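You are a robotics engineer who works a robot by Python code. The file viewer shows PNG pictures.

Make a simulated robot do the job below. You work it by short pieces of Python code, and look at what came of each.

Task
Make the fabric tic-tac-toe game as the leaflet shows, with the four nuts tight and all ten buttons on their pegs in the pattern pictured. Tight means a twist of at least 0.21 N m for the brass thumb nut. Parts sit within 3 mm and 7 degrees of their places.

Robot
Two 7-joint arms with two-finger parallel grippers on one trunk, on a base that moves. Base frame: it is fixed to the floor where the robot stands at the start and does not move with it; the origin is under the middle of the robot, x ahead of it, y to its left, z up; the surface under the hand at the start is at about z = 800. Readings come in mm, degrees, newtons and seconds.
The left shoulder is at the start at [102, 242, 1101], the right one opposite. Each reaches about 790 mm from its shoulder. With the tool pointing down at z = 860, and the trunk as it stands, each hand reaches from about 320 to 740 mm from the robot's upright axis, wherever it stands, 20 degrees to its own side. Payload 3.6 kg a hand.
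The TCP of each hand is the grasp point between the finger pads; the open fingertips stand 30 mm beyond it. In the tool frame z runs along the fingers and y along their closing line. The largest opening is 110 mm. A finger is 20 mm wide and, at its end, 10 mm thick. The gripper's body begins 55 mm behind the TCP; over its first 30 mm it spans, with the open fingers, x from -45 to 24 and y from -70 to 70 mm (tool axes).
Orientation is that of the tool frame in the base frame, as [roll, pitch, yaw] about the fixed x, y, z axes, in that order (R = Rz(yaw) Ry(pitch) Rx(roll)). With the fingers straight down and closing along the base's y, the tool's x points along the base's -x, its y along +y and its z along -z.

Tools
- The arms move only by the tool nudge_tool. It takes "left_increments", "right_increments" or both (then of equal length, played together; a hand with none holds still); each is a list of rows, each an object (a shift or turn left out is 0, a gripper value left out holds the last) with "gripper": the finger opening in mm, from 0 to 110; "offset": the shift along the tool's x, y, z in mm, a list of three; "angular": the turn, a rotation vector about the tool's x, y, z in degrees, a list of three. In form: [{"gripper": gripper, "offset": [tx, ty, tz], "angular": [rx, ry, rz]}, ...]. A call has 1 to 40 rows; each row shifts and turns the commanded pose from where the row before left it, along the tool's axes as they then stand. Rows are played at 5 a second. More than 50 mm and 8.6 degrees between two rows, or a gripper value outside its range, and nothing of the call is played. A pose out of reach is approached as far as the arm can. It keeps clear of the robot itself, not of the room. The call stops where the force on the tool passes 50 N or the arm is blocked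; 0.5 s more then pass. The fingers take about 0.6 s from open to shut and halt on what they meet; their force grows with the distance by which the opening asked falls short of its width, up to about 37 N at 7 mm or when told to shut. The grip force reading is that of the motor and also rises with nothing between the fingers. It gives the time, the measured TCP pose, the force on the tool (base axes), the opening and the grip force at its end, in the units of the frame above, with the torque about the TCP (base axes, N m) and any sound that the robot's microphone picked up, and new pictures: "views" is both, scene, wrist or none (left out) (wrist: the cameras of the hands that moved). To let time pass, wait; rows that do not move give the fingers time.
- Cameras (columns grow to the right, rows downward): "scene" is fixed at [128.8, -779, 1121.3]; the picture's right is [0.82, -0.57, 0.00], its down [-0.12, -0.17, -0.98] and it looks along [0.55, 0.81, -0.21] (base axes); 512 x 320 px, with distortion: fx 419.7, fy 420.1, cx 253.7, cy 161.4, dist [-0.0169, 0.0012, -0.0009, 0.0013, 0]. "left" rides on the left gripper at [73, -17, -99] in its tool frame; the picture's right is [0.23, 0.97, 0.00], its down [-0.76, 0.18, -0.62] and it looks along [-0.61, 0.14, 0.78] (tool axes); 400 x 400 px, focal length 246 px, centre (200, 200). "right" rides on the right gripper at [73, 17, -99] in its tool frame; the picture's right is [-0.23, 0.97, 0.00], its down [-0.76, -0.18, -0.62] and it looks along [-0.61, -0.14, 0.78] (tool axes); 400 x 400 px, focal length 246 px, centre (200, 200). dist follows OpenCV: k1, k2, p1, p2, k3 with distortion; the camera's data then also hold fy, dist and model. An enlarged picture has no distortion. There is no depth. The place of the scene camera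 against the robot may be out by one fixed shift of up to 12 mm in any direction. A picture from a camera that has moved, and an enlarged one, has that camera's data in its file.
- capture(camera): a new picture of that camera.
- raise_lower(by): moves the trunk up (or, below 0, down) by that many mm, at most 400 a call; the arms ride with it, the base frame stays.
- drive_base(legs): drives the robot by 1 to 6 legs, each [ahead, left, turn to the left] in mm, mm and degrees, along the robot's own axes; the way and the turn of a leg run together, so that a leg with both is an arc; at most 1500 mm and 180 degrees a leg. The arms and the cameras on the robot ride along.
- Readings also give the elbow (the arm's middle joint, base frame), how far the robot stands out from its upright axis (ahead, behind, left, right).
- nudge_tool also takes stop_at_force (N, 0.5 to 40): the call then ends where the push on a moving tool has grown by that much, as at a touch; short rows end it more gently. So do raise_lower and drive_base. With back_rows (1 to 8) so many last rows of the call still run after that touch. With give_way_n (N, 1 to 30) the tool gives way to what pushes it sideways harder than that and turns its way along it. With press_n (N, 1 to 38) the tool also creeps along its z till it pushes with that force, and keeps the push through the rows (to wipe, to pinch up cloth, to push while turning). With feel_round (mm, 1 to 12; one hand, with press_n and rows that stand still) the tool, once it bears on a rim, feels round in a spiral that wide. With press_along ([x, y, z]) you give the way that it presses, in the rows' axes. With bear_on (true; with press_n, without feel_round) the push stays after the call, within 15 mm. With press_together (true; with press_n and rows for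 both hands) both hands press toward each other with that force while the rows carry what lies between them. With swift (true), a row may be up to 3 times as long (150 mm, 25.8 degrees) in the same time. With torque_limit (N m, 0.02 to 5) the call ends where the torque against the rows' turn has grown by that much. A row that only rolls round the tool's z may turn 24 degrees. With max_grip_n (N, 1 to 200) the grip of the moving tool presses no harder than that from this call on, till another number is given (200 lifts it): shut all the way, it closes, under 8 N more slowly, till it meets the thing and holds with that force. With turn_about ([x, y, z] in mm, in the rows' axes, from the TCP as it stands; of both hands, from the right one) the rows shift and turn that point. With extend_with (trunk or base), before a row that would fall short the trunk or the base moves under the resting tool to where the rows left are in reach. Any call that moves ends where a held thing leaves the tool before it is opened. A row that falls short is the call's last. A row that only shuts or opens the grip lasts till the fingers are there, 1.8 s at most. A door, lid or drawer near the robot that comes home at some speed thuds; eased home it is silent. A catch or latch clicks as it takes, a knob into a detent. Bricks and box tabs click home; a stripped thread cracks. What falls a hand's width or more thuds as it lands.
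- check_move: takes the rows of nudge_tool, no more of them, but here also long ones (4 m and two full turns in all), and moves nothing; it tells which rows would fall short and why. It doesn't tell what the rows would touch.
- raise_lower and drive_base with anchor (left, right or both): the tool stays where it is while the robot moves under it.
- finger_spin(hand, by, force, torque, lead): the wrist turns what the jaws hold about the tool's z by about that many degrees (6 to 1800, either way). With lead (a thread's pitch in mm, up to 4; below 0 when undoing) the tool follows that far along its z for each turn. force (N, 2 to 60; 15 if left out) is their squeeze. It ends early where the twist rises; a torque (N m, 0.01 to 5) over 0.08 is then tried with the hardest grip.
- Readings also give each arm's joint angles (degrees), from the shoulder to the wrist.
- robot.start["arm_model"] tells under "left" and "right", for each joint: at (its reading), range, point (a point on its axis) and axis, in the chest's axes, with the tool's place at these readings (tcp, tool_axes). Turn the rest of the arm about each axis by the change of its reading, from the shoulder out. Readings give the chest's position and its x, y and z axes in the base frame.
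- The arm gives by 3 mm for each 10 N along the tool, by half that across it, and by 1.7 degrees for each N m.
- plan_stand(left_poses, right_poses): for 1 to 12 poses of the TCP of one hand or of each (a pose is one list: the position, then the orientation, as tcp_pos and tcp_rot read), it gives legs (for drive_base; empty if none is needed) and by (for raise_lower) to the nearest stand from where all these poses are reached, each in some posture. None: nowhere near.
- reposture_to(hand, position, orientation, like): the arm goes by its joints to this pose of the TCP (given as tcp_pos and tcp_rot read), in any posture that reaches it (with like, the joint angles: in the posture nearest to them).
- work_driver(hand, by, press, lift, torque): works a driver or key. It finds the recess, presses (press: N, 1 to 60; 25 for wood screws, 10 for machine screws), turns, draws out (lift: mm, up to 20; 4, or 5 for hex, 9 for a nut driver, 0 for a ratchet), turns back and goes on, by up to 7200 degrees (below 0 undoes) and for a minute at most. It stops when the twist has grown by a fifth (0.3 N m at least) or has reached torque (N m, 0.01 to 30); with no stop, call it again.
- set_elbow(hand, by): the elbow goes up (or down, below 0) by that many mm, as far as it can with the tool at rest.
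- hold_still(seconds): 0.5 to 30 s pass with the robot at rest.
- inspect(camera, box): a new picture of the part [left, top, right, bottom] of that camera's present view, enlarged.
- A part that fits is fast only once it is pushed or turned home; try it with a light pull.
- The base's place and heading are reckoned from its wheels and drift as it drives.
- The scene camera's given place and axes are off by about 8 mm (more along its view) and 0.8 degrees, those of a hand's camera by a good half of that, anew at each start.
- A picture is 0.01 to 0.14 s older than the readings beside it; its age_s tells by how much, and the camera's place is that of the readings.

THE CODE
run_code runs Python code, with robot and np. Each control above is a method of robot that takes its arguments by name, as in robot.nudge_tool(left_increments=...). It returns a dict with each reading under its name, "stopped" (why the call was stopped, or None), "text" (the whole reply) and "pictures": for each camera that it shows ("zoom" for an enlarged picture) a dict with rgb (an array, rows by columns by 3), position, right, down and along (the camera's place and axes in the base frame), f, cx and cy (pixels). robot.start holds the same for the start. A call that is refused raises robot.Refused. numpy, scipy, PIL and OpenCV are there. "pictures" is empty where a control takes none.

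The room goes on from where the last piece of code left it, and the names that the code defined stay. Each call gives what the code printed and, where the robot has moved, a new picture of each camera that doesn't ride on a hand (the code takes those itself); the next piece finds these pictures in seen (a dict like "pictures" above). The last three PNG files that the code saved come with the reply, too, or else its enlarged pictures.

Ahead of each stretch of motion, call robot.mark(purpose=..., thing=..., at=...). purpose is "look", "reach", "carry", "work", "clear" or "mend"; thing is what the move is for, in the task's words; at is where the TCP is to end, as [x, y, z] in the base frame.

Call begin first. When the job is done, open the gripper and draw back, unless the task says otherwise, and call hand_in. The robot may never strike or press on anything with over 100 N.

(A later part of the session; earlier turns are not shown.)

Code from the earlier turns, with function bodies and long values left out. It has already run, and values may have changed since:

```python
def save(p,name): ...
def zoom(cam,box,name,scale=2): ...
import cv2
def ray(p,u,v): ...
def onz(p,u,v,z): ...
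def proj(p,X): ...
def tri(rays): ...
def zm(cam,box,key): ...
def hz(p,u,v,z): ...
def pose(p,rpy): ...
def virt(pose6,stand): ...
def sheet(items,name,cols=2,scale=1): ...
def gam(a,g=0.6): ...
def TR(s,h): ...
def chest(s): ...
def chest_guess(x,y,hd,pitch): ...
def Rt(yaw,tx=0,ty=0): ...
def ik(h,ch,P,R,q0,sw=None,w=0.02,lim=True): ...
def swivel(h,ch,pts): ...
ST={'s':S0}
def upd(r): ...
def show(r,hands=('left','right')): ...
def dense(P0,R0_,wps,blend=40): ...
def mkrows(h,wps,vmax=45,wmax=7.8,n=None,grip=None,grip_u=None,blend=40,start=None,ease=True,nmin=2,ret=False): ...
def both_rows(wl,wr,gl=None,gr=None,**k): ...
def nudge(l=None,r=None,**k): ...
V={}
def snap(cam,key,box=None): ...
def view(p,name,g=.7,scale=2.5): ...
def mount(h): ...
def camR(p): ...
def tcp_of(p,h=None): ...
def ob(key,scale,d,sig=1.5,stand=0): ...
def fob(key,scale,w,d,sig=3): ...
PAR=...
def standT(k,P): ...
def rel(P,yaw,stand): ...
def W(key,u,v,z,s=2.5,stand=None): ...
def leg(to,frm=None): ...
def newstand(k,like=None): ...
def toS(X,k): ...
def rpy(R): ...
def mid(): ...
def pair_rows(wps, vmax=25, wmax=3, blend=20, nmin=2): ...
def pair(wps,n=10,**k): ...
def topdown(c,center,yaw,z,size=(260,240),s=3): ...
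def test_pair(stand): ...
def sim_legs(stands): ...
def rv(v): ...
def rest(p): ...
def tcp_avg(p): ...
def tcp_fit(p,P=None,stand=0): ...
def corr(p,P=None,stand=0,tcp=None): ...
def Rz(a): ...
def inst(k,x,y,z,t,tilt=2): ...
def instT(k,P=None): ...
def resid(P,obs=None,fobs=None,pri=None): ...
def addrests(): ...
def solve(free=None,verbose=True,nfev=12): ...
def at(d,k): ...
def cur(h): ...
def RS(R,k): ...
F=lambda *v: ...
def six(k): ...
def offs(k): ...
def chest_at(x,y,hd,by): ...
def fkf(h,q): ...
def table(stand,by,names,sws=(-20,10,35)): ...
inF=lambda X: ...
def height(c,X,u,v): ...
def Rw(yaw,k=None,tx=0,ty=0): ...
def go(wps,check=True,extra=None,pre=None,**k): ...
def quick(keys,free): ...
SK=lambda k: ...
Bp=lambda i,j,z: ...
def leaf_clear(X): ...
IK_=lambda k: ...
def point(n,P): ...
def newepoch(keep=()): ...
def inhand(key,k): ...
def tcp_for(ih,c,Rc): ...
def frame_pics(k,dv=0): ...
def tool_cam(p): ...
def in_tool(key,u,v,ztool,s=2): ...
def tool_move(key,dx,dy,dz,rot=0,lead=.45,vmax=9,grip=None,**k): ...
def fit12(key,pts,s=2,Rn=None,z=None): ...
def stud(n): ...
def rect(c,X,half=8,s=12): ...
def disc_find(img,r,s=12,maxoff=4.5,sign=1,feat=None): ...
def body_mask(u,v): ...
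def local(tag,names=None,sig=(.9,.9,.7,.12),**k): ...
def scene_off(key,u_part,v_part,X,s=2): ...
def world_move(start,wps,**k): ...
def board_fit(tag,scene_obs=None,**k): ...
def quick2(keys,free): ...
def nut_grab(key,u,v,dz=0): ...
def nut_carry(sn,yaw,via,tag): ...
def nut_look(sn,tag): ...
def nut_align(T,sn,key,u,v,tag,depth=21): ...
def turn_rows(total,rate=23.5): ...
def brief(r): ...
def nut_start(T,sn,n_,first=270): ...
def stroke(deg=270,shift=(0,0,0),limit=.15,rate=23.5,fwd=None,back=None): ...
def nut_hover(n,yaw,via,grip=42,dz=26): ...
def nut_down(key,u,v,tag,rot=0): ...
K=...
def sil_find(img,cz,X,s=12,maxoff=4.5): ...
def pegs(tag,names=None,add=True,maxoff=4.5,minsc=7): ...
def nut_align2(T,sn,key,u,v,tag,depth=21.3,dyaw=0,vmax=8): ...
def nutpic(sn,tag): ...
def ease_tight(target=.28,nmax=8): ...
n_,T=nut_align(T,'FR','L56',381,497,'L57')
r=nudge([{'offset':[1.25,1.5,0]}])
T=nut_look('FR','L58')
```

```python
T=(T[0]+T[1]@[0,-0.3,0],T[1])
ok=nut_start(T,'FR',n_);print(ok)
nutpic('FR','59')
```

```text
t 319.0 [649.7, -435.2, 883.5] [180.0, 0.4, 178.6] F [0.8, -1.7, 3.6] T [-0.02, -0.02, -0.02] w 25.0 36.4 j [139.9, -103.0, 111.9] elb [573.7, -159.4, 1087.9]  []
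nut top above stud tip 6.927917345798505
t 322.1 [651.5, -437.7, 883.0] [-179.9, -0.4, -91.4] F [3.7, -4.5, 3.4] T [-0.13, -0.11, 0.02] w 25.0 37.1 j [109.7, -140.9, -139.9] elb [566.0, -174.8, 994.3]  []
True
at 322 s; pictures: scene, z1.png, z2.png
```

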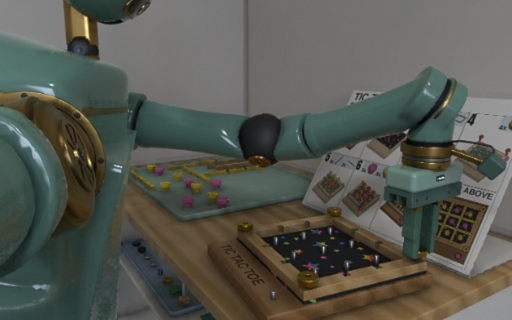

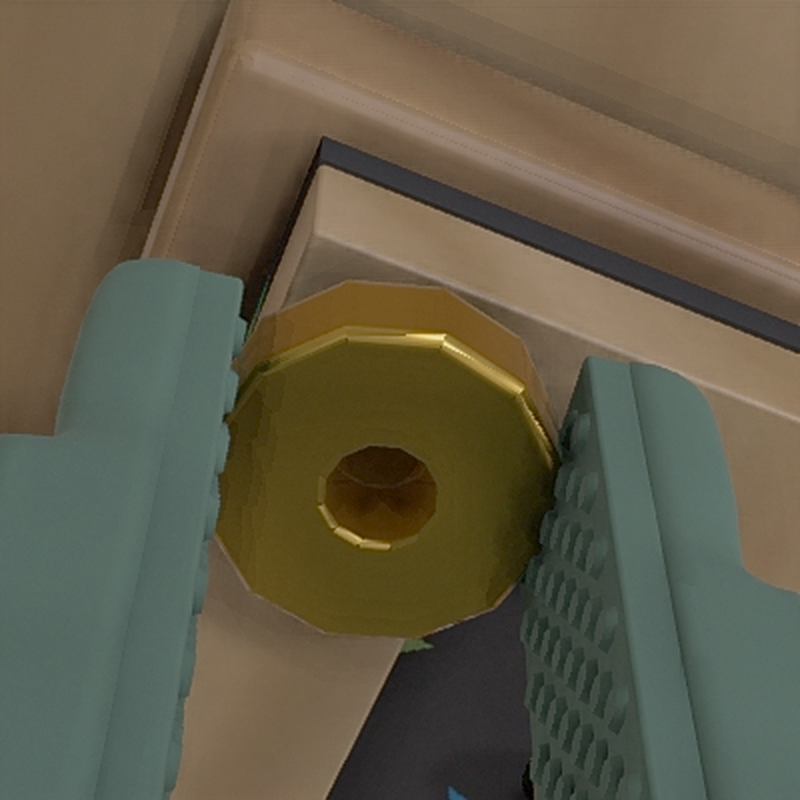

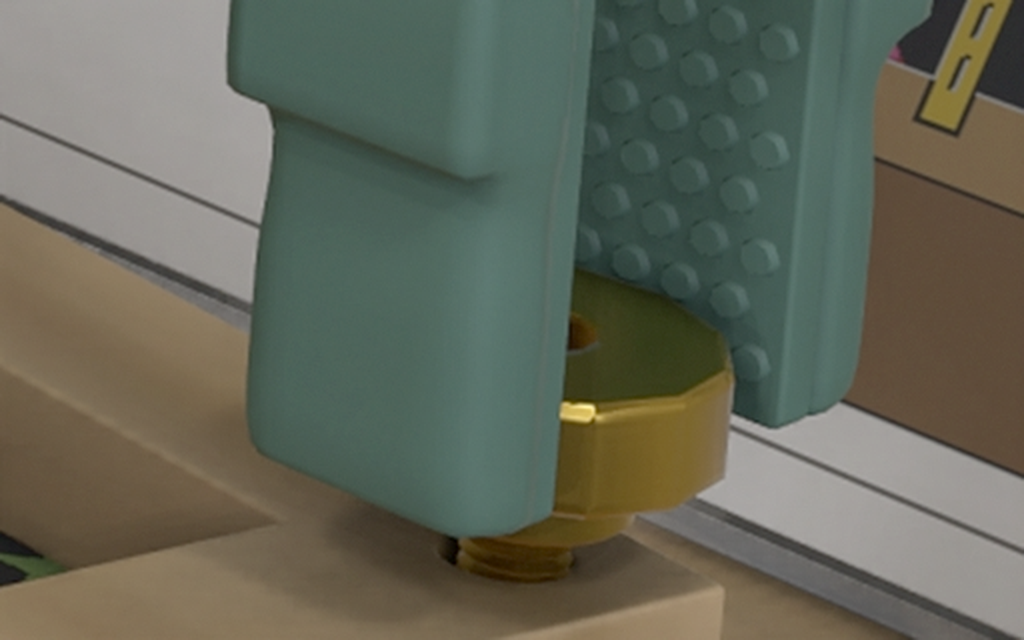

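```python
r=stroke(shift=(-0.2,-0.8,-1.0))
nutpic('FR','60')
```

```text
t 326.8 [651.9, -435.6, 883.7] [179.9, 0.1, 178.8] F [3.6, 1.5, -0.4] T [0.03, 0.01, 0.02] w 25.0 36.6 j [138.9, -104.8, 112.5] elb [576.3, -155.5, 1085.3]  []
t 329.9 [651.1, -435.6, 882.4] [-180.0, 0.0, -91.4] F [3.0, 3.1, 2.8] T [0.04, 0.09, 0.01] w 25.0 37.5 j [109.6, -141.7, -139.6] elb [561.8, -172.7, 991.7]  []
at 330 s; pictures: scene, z1.png, z2.png
```

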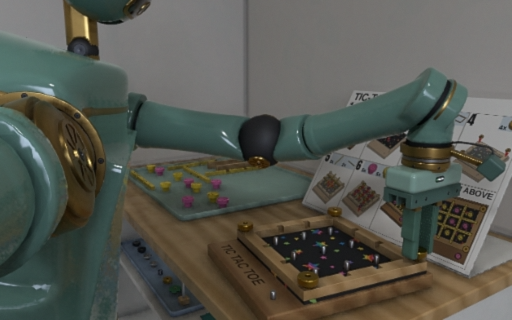

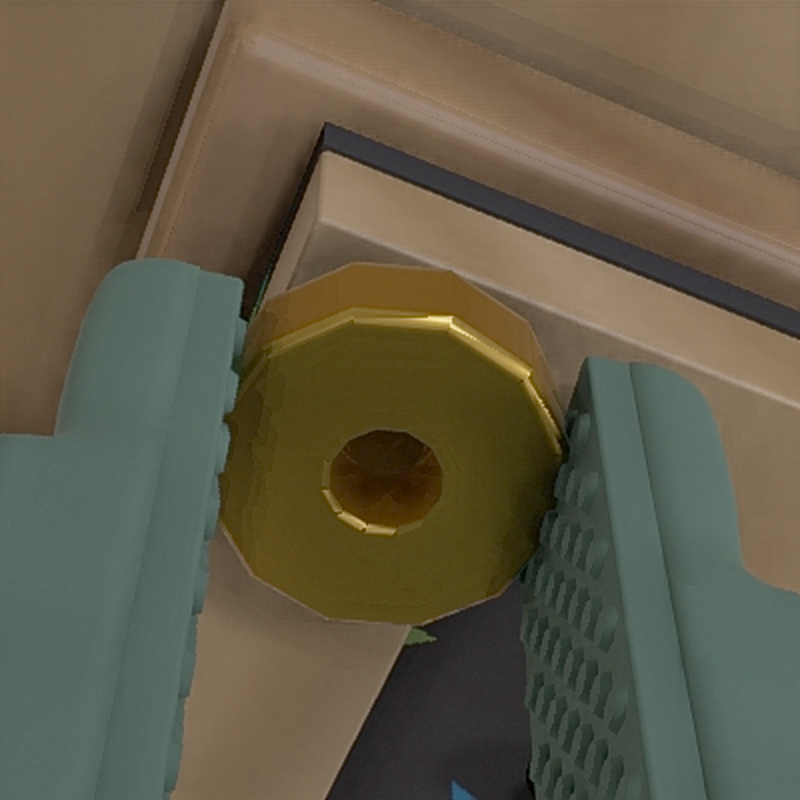

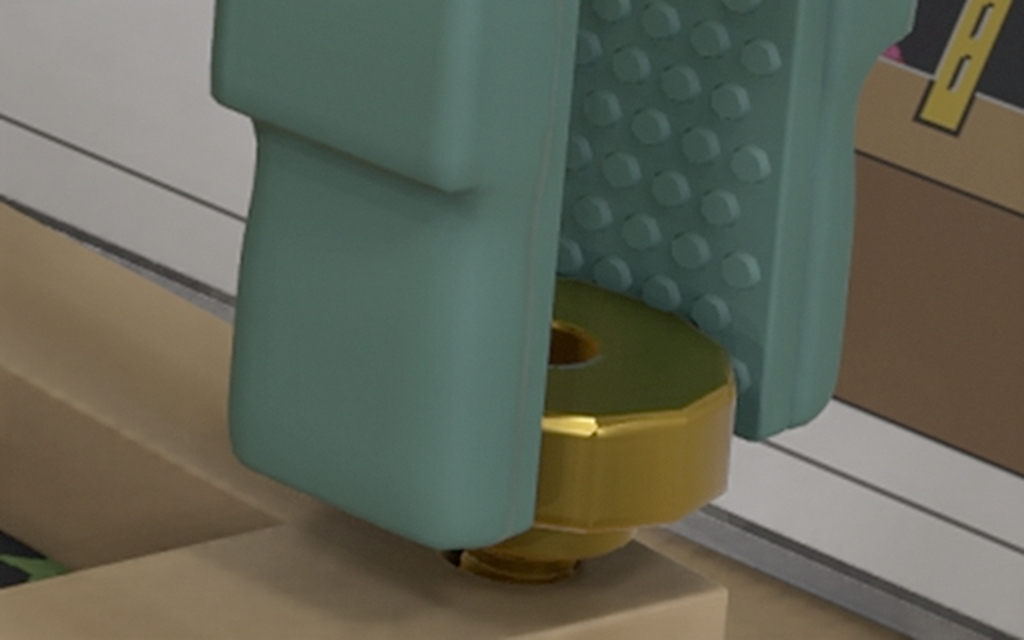

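```python
def auto_shift(dz):
    r=ST['s'];R=TR(r,'left')[1];F=R.T@np.array(r['left_contact_force'])
    return (0,float(np.clip(F[1]*.12,-.6,.6)),dz)
r=stroke(shift=(0,-0.45,-0.6))
if not r['stopped']: r=stroke(shift=auto_shift(-0.7))
if not r['stopped']: r=stroke(shift=auto_shift(-0.7),limit=.12)
nutpic('FR','61')
```

```text
t 333.8 [651.6, -436.1, 881.2] [179.9, -0.2, 178.8] F [0.7, 1.3, 0.6] T [0.02, 0.02, 0.01] w 25.0 37.5 j [136.8, -106.6, 113.7] elb [579.3, -155.4, 1077.5]  []
t 336.9 [651.3, -436.1, 881.2] [-179.9, -0.2, -91.7] F [2.4, 0.0, 2.4] T [-0.03, 0.0, 0.03] w 25.0 37.0 j [108.5, -142.5, -139.5] elb [561.7, -173.5, 987.0]  []
t 341.1 [651.5, -435.6, 881.4] [180.0, 0.0, 178.5] F [-0.8, 2.1, 1.0] T [0.0, 0.05, -0.02] w 25.0 36.9 j [135.5, -107.6, 114.0] elb [580.2, -154.9, 1073.6]  []
t 344.3 [651.6, -437.2, 879.0] [180.0, 0.2, -91.8] F [-2.3, 2.6, 3.8] T [0.01, 0.05, 0.02] w 25.0 36.9 j [108.2, -143.0, -139.7] elb [560.8, -173.9, 987.1]  []
t 348.7 [651.6, -437.6, 878.9] [179.9, -0.1, 178.7] F [0.0, 0.4, 1.6] T [-0.02, -0.05, 0.03] w 25.0 36.6 j [135.0, -108.3, 114.5] elb [579.1, -158.1, 1070.3]  []
t 351.7 [651.4, -436.1, 877.5] [179.8, 0.0, -91.6] F [2.3, -1.4, 2.2] T [-0.03, -0.02, 0.02] w 25.0 37.1 j [108.1, -143.3, -139.3] elb [561.0, -176.2, 983.4]  []
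at 352 s; pictures: scene, z1.png, z2.png
```

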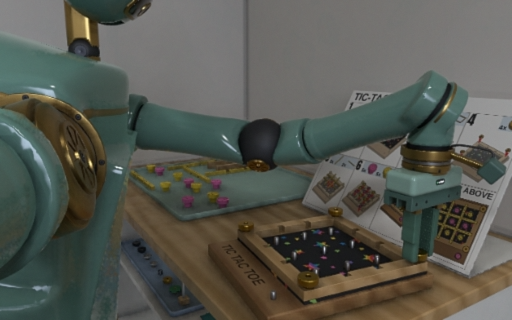

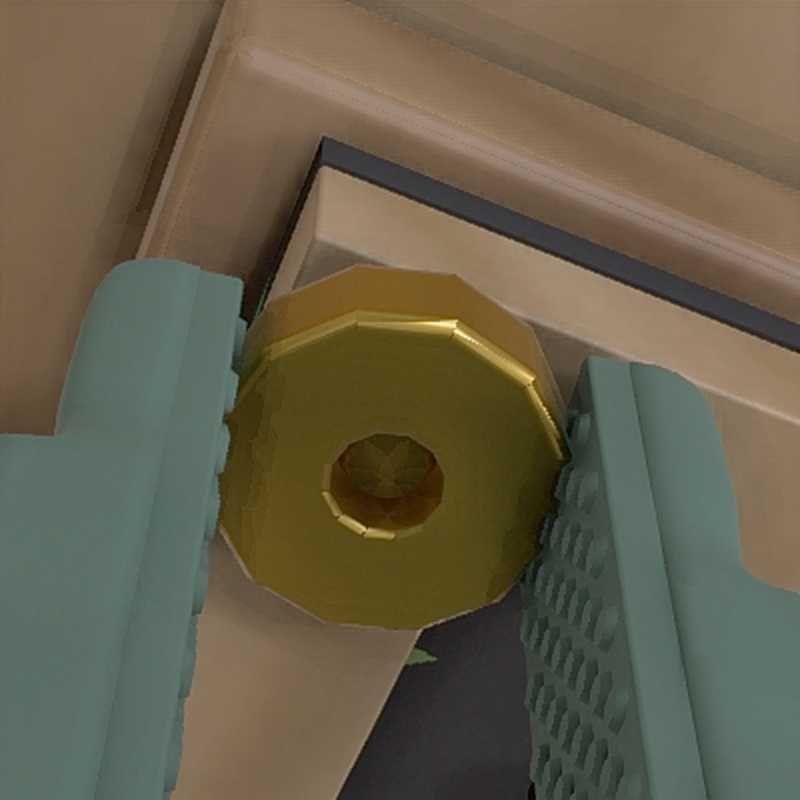

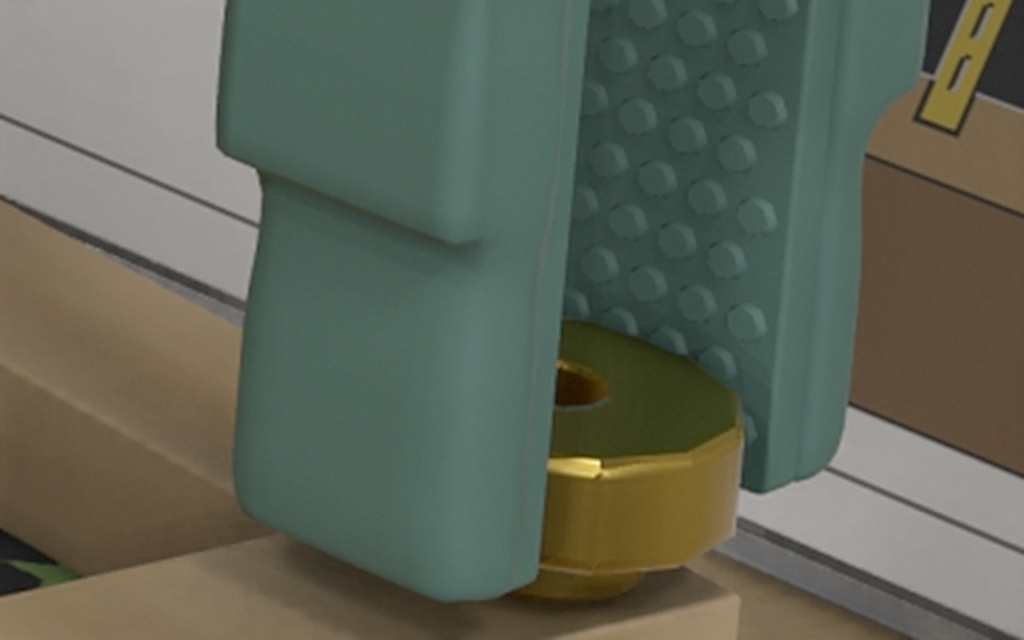

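```python
r=stroke(back=210,fwd=210,rate=7,limit=.28,shift=auto_shift(-1.0))
if r['stopped']:
    r=nudge([{'angular':[0,0,1.5]},{'angular':[0,0,1.5]},{'offset':[0,0,0]},{'offset':[0,0,0]}]);brief(r)
nutpic('FR','62')
```

```text
t 355.6 [652.6, -438.7, 878.3] [-179.8, 0.0, 118.6] F [-1.2, 0.0, 1.1] T [-0.03, 0.04, 0.01] w 26.2 36.9 j [130.0, -112.7, 57.0] elb [579.2, -160.2, 1051.3]  []
t 359.6 [652.4, -436.1, 877.5] [-179.9, 0.2, 8.0] F [0.8, 1.3, 1.3] T [0.01, 0.02, -0.1] w 26.2 37.1 j [118.0, -128.1, -45.9] elb [577.7, -158.9, 1013.1] stopped in row 18 (left hand): the torque grew by the amount asked; the commanded pose is now the measured one []
t 360.5 [652.2, -436.2, 877.5] [-179.9, 0.2, 5.8] F [1.4, 1.6, 0.0] T [0.12, -0.02, 0.37] w 26.2 37.5 j [117.8, -128.5, -48.0] elb [573.9, -165.6, 1013.7]  []
at 361 s; pictures: scene, z1.png, z2.png
```

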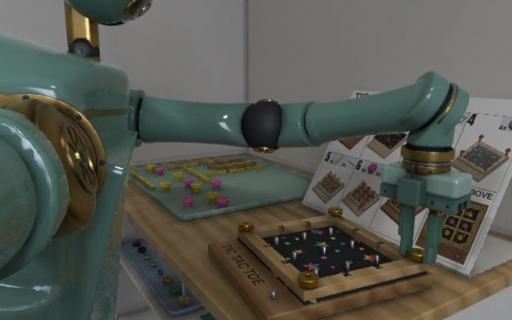

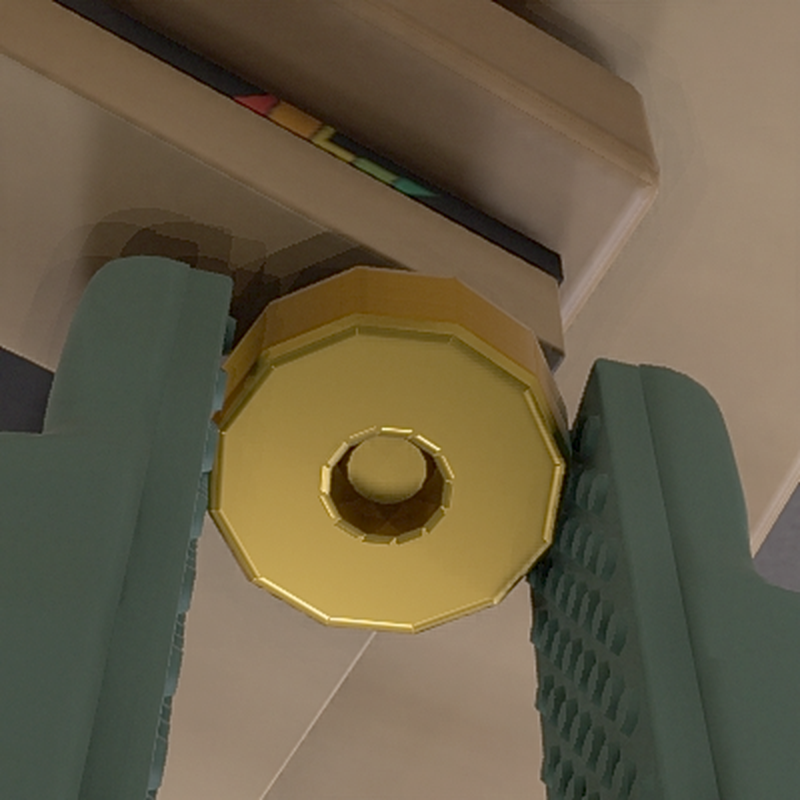

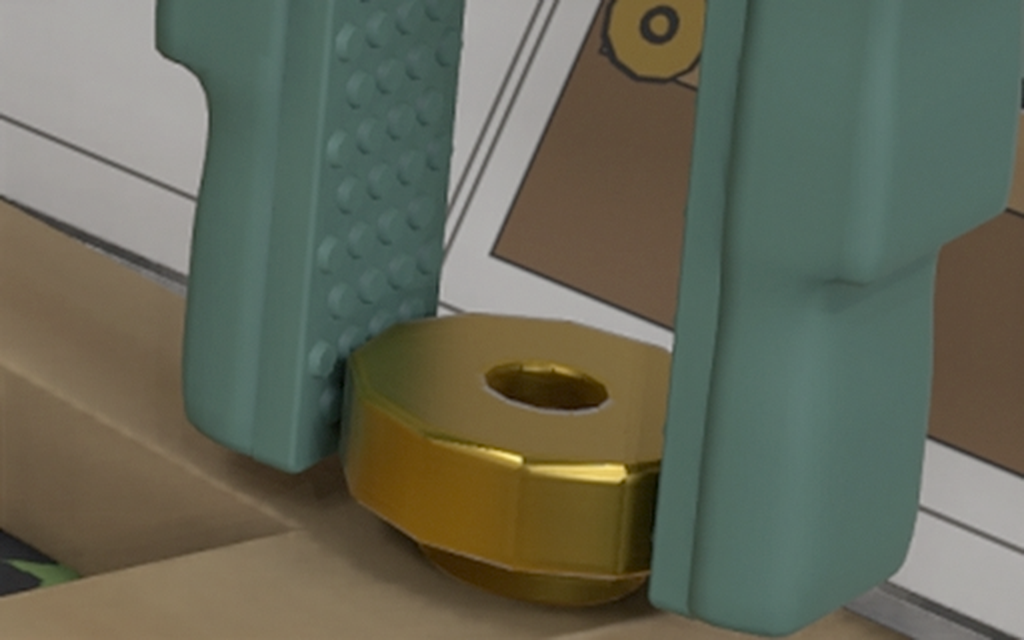

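```python
t,R=cur('left')
h=toS(Bp(22,0,940),K)
robot.mark(purpose='clear',thing='brass thumb nut',at=h.tolist())
r=go([(t+[0,0,40],R),(h,Rw(8))],blend=[25],pre=[{'gripper':36}])
p=snap('left','L63');view(p,'z1.png',.7,2.5)
out=pegs('L63p',add=False)
```

```text
t 362.9 stopped None base [123.7, -144.8, -21.3] out [590.0, 304.0, 347.0, 616.0] chest [225.8, -185.5, 1041.0]
  left [602.0, -319.4, 941.1] [179.7, 0.0, 8.1] F [-0.6, 0.8, -0.1] T [0.0, -0.01, 0.0] w 35.7 0.0 
     q [110.7, 13.0, -75.6, 93.7, 141.8, -131.7, -20.8] elb [633.7, -42.4, 1056.2]
  ["left joints allow a turn about the tool's z of: [170.0, -240.0]"]
pNL [ 1.  -1.1]; pNR [ 1.1 -1.2]; pML [ 1.2 -1. ]; pMM [ 1.3 -1. ]; pFL [ 1.4 -0.9]; pFM [ 1.5 -0.9]; pFR [ 1.5 -0.9];
at 363 s; pictures: scene, z1.png, pegs.png
```

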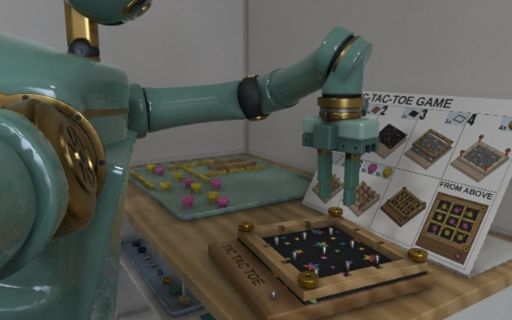

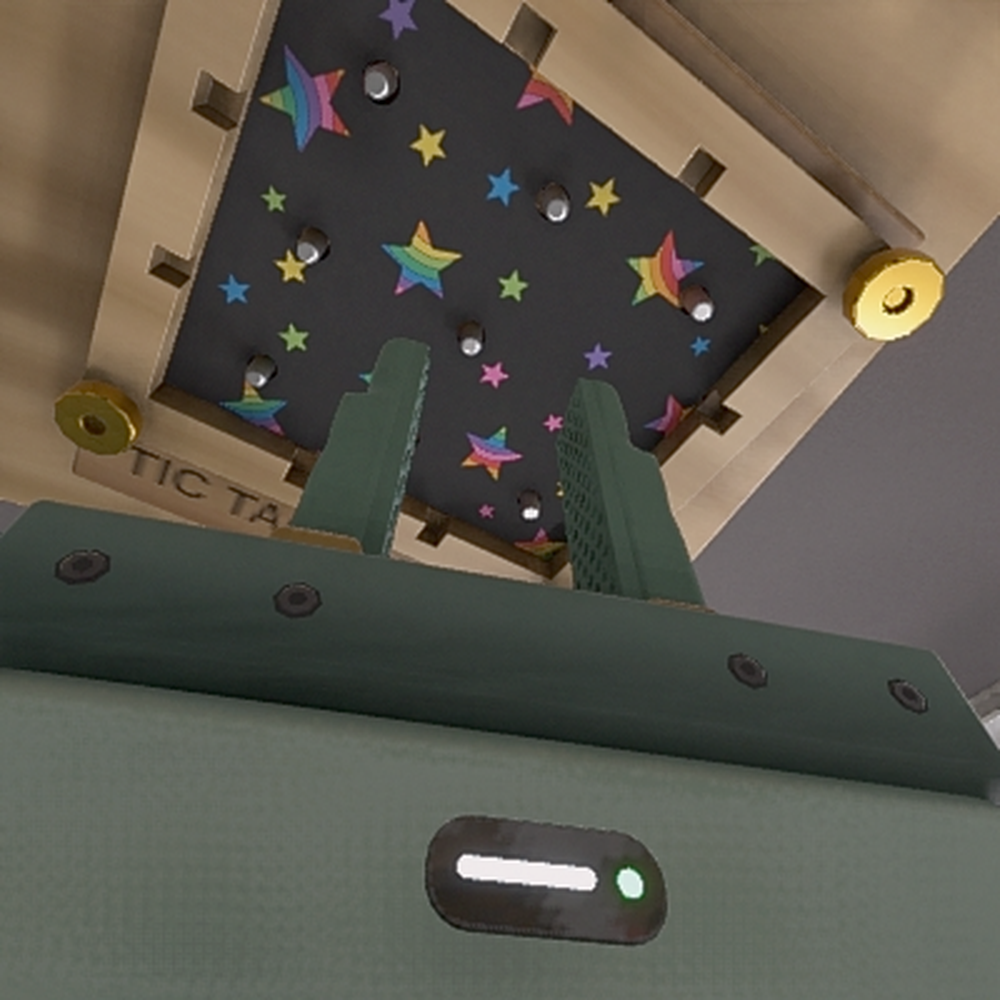

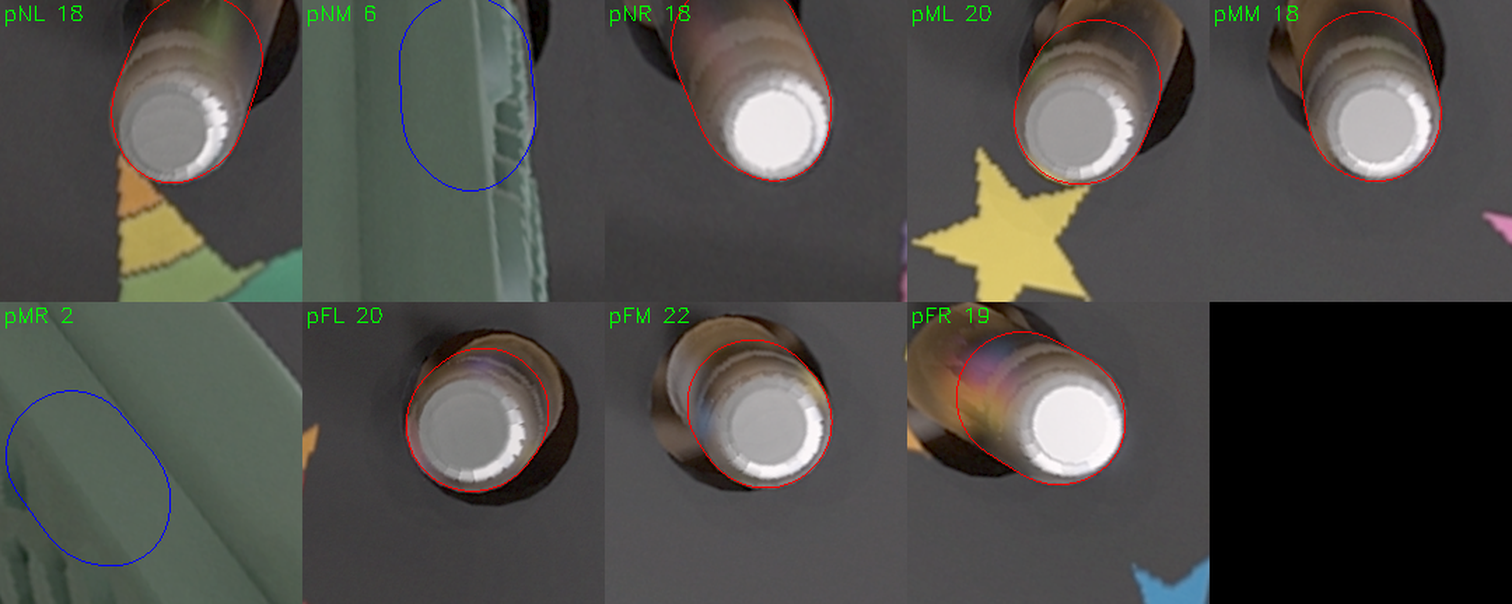

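```python
T=local('L63q')
def brect(c,i,j,z,half=12,res=.06):
    n=int(2*half/res);a=(np.arange(n)+.5)*res-half
    I,J=np.meshgrid(-a,-a,indexing='ij')   # up = board +x, left = board +y
    G=np.stack([I+i,J+j,0*I],-1)@Rz(PAR['bt']).T+[PAR['bx'],PAR['by'],z]
    q=proj(c,G).astype(np.float32)
    return cv2.remap(np.asarray(c['rgb']),q[...,0]-.5*0,q[...,1],cv2.INTER_CUBIC)
def zoom_at(key,X,T,half=33):
    c=corr(V['L63q'] if False else snap('left','_z'),tcp=T);u,v=proj(c,X)
    u0=int(np.clip(u-half,0,400-2*half));v0=int(np.clip(v-half,0,400-2*half))
    return corr(snap('left',key,[u0,v0,u0+2*half,v0+2*half]),tcp=T)
NOT={'LF':(27,97),'LN':(-27,97),'RF':(27,-97),'FL':(85,31),'FR':(85,-31),'NR':(-85,-31),'NL':(-85,31)}
tiles=[];CZ={}
for n,(i,j) in NOT.items():
    cz=zoom_at('L63n'+n,Bp(i,j,843.9),T);CZ[n]=cz
    im=gam(brect(cz,i,j,843.9),.7).copy()
    for k in range(0,401,50): cv2.line(im,(k,0),(k,8),(0,255,0),1);cv2.line(im,(0,k),(8,k),(0,255,0),1)
    cv2.putText(im,n,(12,24),0,.7,(0,255,0),1);tiles.append(im)
sheet(tiles,'z1.png',cols=4)
```

```text
pNL [ 1.  -1.1]; pNR [ 1.1 -1.2]; pML [ 1.2 -1. ]; pMM [ 1.3 -1. ]; pFL [ 1.4 -0.9]; pFM [ 1.5 -0.9]; pFR [ 1.5 -0.9]; 
 corr [-1.46, 0.95, -0.15, 0.0, -0.03, -0.11] res [-0.3, -0.5, 0.2, -0.5, -0.0, -0.1, -0.1, -0.2, -0.2, 0.4, 0.1, 0.3, 0.3, 0.3]
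at 363 s; pictures: pegs.png, z1.png
```

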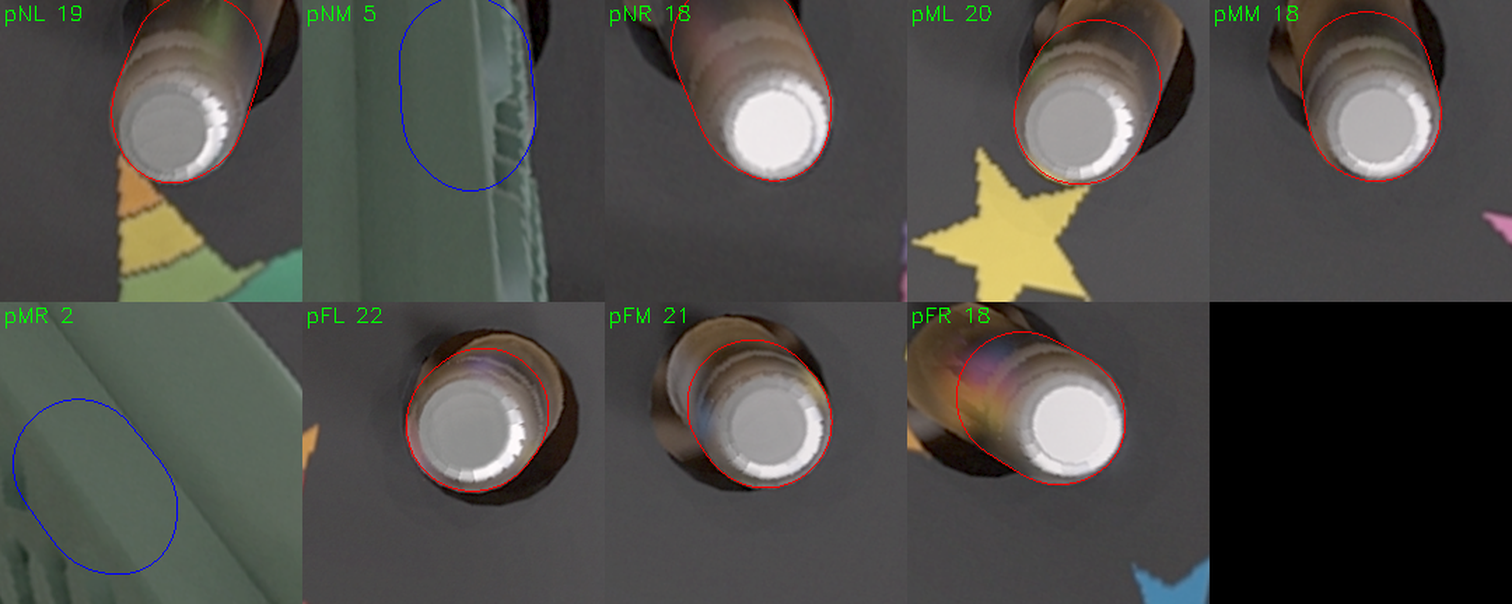

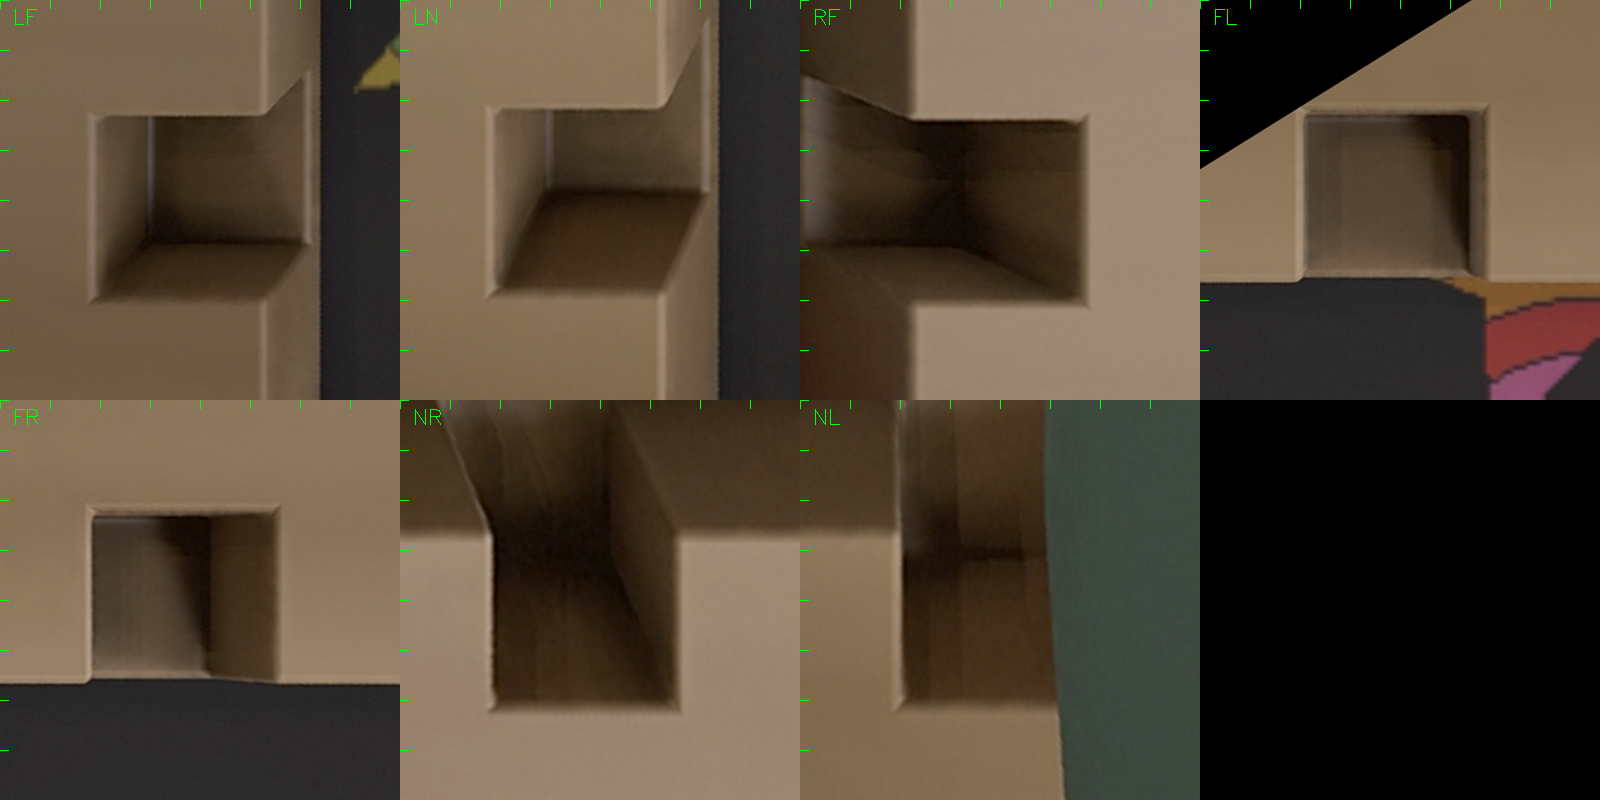

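```python
board_fit('L63r')
FC=np.array([-0.4,0.65]);FROT=-0.06
def Fp(i,j,z): 
    v=Rz(FROT)@[i,j,0];return Bp(FC[0]+v[0],FC[1]+v[1],z)
cA=toS([526.5,348.5,806.3],K)
robot.mark(purpose='reach',thing='long strip',at=[float(cA[0]),float(cA[1]),838.5])
r=go([(np.array([570,60,945.]),Rw(50)),(cA+[0,0,112],Rw(85.8)),(cA+[0,0,88],)],blend=[150,18],grip=32)
p=snap('left','L64');view(p,'z1.png',.7,2.5)
```

```text
pNL [ 1.  -1.1]; pNR [ 1.1 -1.2]; pML [ 1.2 -1. ]; pMM [ 1.3 -1. ]; pFL [ 1.4 -0.9]; pFM [ 1.5 -0.9]; pFR [ 1.5 -0.9]; 
bx=580.14(0.68) by=-321.06(0.68) bt=-11.35(0.14) rms 0.22 []
t 366.9 stopped None base [123.7, -144.8, -21.3] out [296.0, 304.0, 700.0, 615.0] chest [225.7, -185.3, 1041.1]
  left [522.4, 352.0, 895.4] [179.8, -0.1, 86.3] F [0.7, -0.4, 0.0] T [0.02, -0.01, 0.0] w 31.6 0.0 
     q [117.0, 133.2, -82.1, 114.3, 139.8, -134.0, -42.0] elb [243.8, 331.1, 1007.5]
  ["left joints allow a turn about the tool's z of: [150.0, -270.0]"]
at 367 s; pictures: scene, pegs.png, z1.png
```

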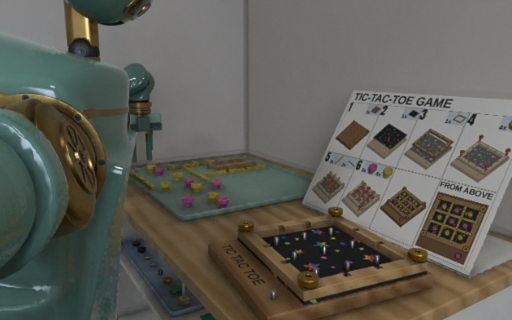

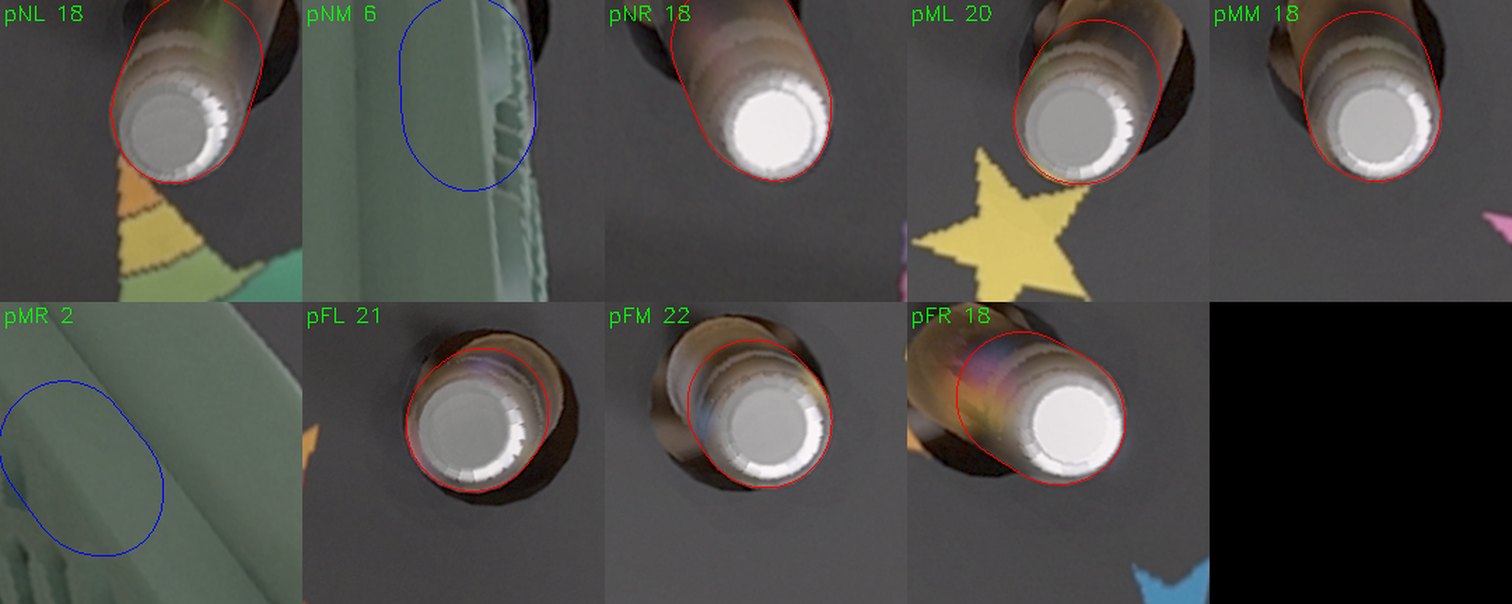

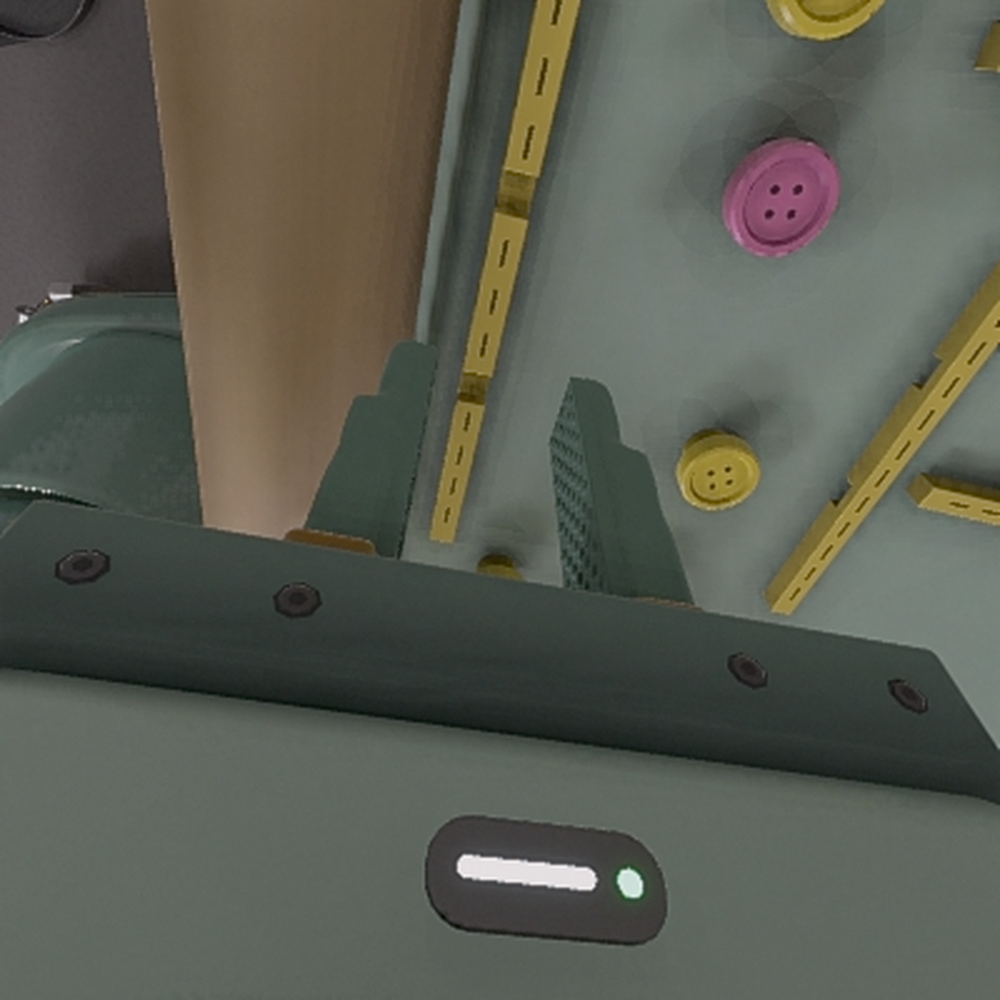

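```python
def mosaic(tag,ztool,xs,yc=0,hw=20,res=.1,seg=36,zw=None):
    """rectify along tool x; rows = tool y (up = -y... ), columns = tool x. returns image and stores zooms"""
    base=snap('left',tag);cb=tool_cam(base);x0,x1=xs
    X,Y=np.meshgrid(np.arange(x0,x1,res)+res/2,np.arange(yc-hw,yc+hw,res)+res/2)
    if zw is None: Z=0*X+ztool
    else:
        t,R=tcp_fit(base,stand=K);Z=(zw-t[2]-R[2,0]*X-R[2,1]*Y)/R[2,2]
    G=np.stack([X,Y,Z],-1);out=np.zeros(X.shape+(3,),np.uint8)
    for k,a in enumerate(np.arange(x0,x1,seg)):
        m=(X>=a)&(X<a+seg);q=proj(cb,G[m]);lo=np.clip(q.min(0)-2,0,400);hi=np.clip(q.max(0)+2,0,400)
        s=int(max(np.max(hi-lo),66));c0=np.clip((lo+hi)/2-s/2,0,400-s).astype(int)
        p=snap('left',tag+'m%d'%k,[c0[0],c0[1],c0[0]+s,c0[1]+s]);q=proj(tool_cam(p),G).astype(np.float32)-.5
        im=cv2.remap(p['rgb'],q[...,0],q[...,1],cv2.INTER_CUBIC);out[m]=im[m]
    raw=out.copy();out=gam(out,.7).copy()
    for x in range(int(np.ceil(x0/10))*10,int(x1),10):
        c=int(round((x-x0)/res));cv2.line(out,(c,0),(c,12),(255,255,255),1);cv2.putText(out,str(x),(c+2,24),0,.45,(255,255,255),1)
    for y in range(int(np.ceil((yc-hw)/5))*5,int(yc+hw),5):
        r_=int(round((y-yc+hw)/res));cv2.line(out,(0,r_),(12,r_),(255,255,255),1);cv2.putText(out,str(y),(14,r_+4),0,.45,(255,255,255),1)
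    MOS[tag]=(raw,X,Y,Z)
    return out
MOS={}
im=mosaic('L64',None,(-115,85),yc=-8,hw=22,res=.1,zw=818.3)
sheet([im[:,:1000],im[:,1000:]],'z1.png',cols=1,scale=1.4)
print(tcp_fit(V['L64'],stand=K)[0],rpy(tcp_fit(V['L64'],stand=K)[1]))
```

```text
[529.2 349.  895.7] [179.91, -0.12, 85.66]
at 367 s; pictures: z1.png
```

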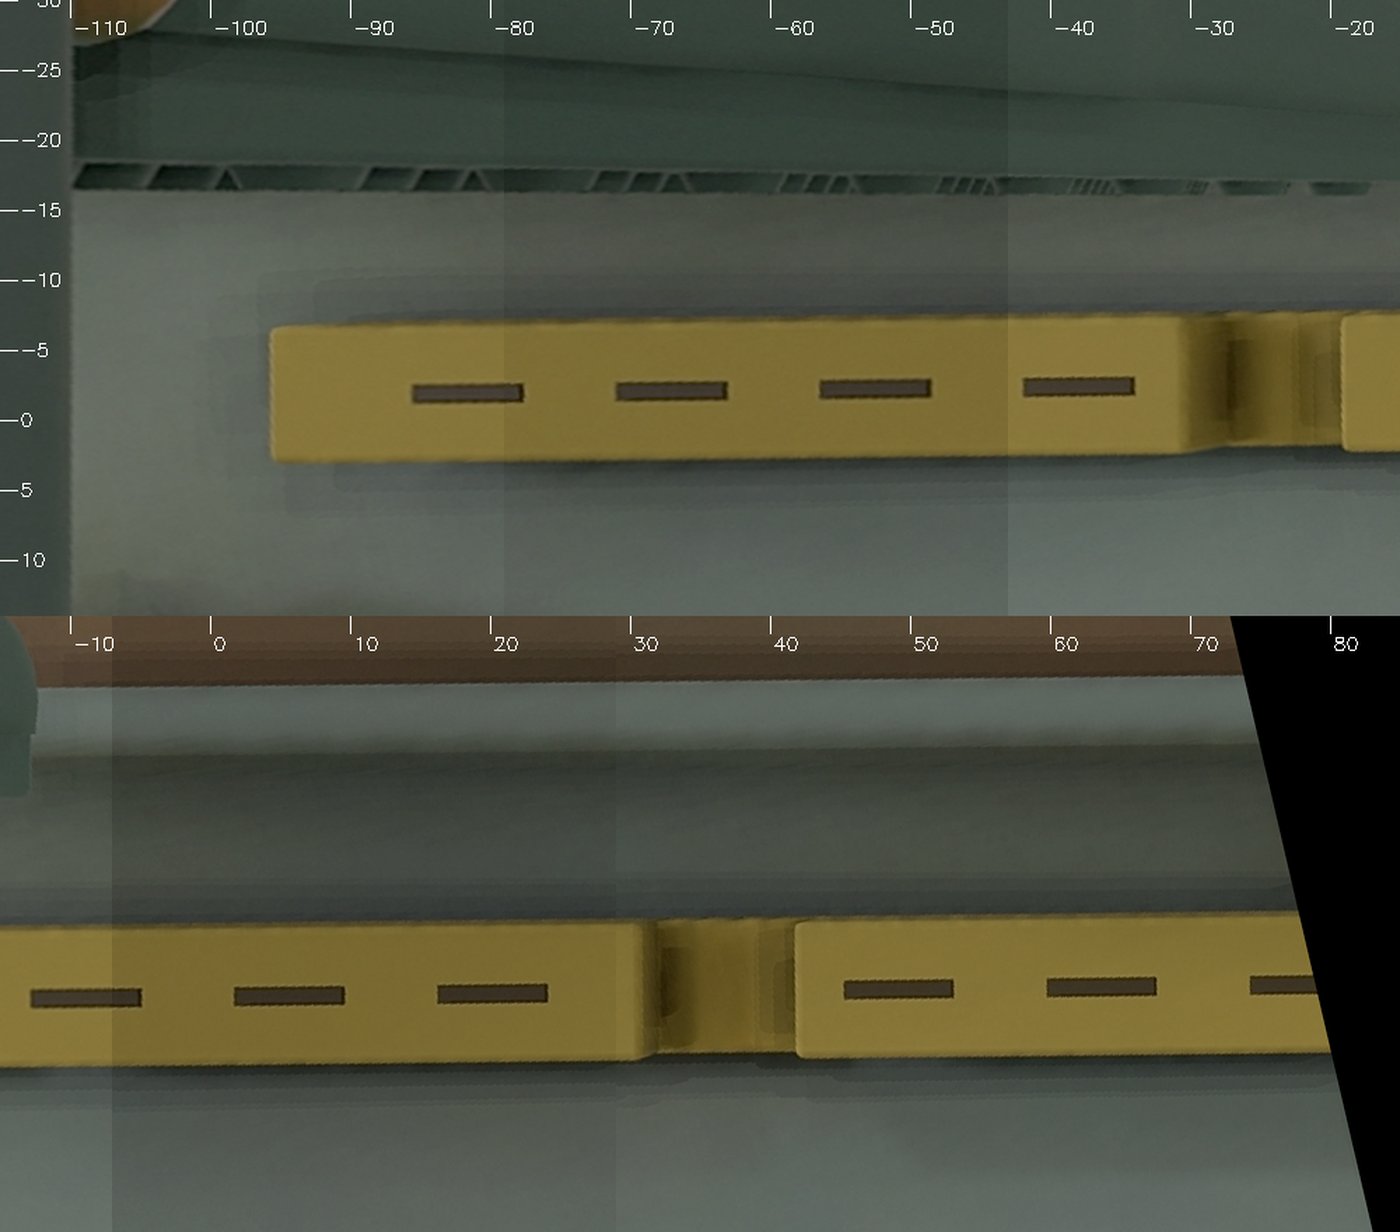

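```python
raw,X,Y,Z=MOS['L64']
prof=raw[:,1200:1700].astype(float).mean(1)
for i in range(0,260,6): print(round(Y[i,0],1),prof[i].round(0),end=' | ')
p=snap('scene','S64a',[150,190,210,228]);view(p,'z1.png',.7,2)
p=snap('scene','S64b',[122,160,182,198]);view(p,'z2.png',.7,2)
```

```text
-30.0 [52. 40. 26.] | -29.3 [51. 40. 26.] | -28.7 [51. 40. 26.] | -28.1 [47. 37. 24.] | -27.5 [41. 32. 20.] | -26.9 [36. 28. 17.] | -26.3 [36. 27. 17.] | -25.7 [33. 25. 16.] | -25.1 [51. 54. 47.] | -24.5 [57. 64. 57.] | -23.9 [60. 67. 61.] | -23.3 [60. 67. 61.] | -22.7 [58. 65. 59.] | -22.1 [56. 63. 56.] | -21.5 [50. 56. 48.] | -20.9 [42. 47. 39.] | -20.3 [32. 36. 28.] | -19.7 [28. 31. 25.] | -19.1 [27. 30. 24.] | -18.5 [29. 32. 27.] | -17.9 [31. 35. 29.] | -17.3 [33. 37. 31.] | -16.7 [35. 39. 32.] | -16.1 [36. 41. 34.] | -15.5 [38. 43. 36.] | -14.9 [39. 44. 37.] | -14.3 [40. 45. 38.] | -13.7 [41. 46. 39.] | -13.1 [41. 46. 39.] | -12.5 [42. 47. 40.] | -11.9 [41. 46. 39.] | -11.3 [40. 44. 39.] | -10.7 [35. 39. 34.] | -10.1 [32. 37. 33.] | -9.5 [30. 34. 31.] | -8.9 [28. 32. 29.] | -8.3 [43. 39. 20.] | -7.7 [83. 69. 24.] | -7.1 [85. 69. 22.] | -6.5 [85. 69. 22.] | -5.9 [85. 69. 22.] | -5.3 [84. 69. 22.] | -4.7 [84. 69. 22.] | -4.1 [86. 70. 24.] |
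at 367 s; pictures: z1.png, z2.png
```

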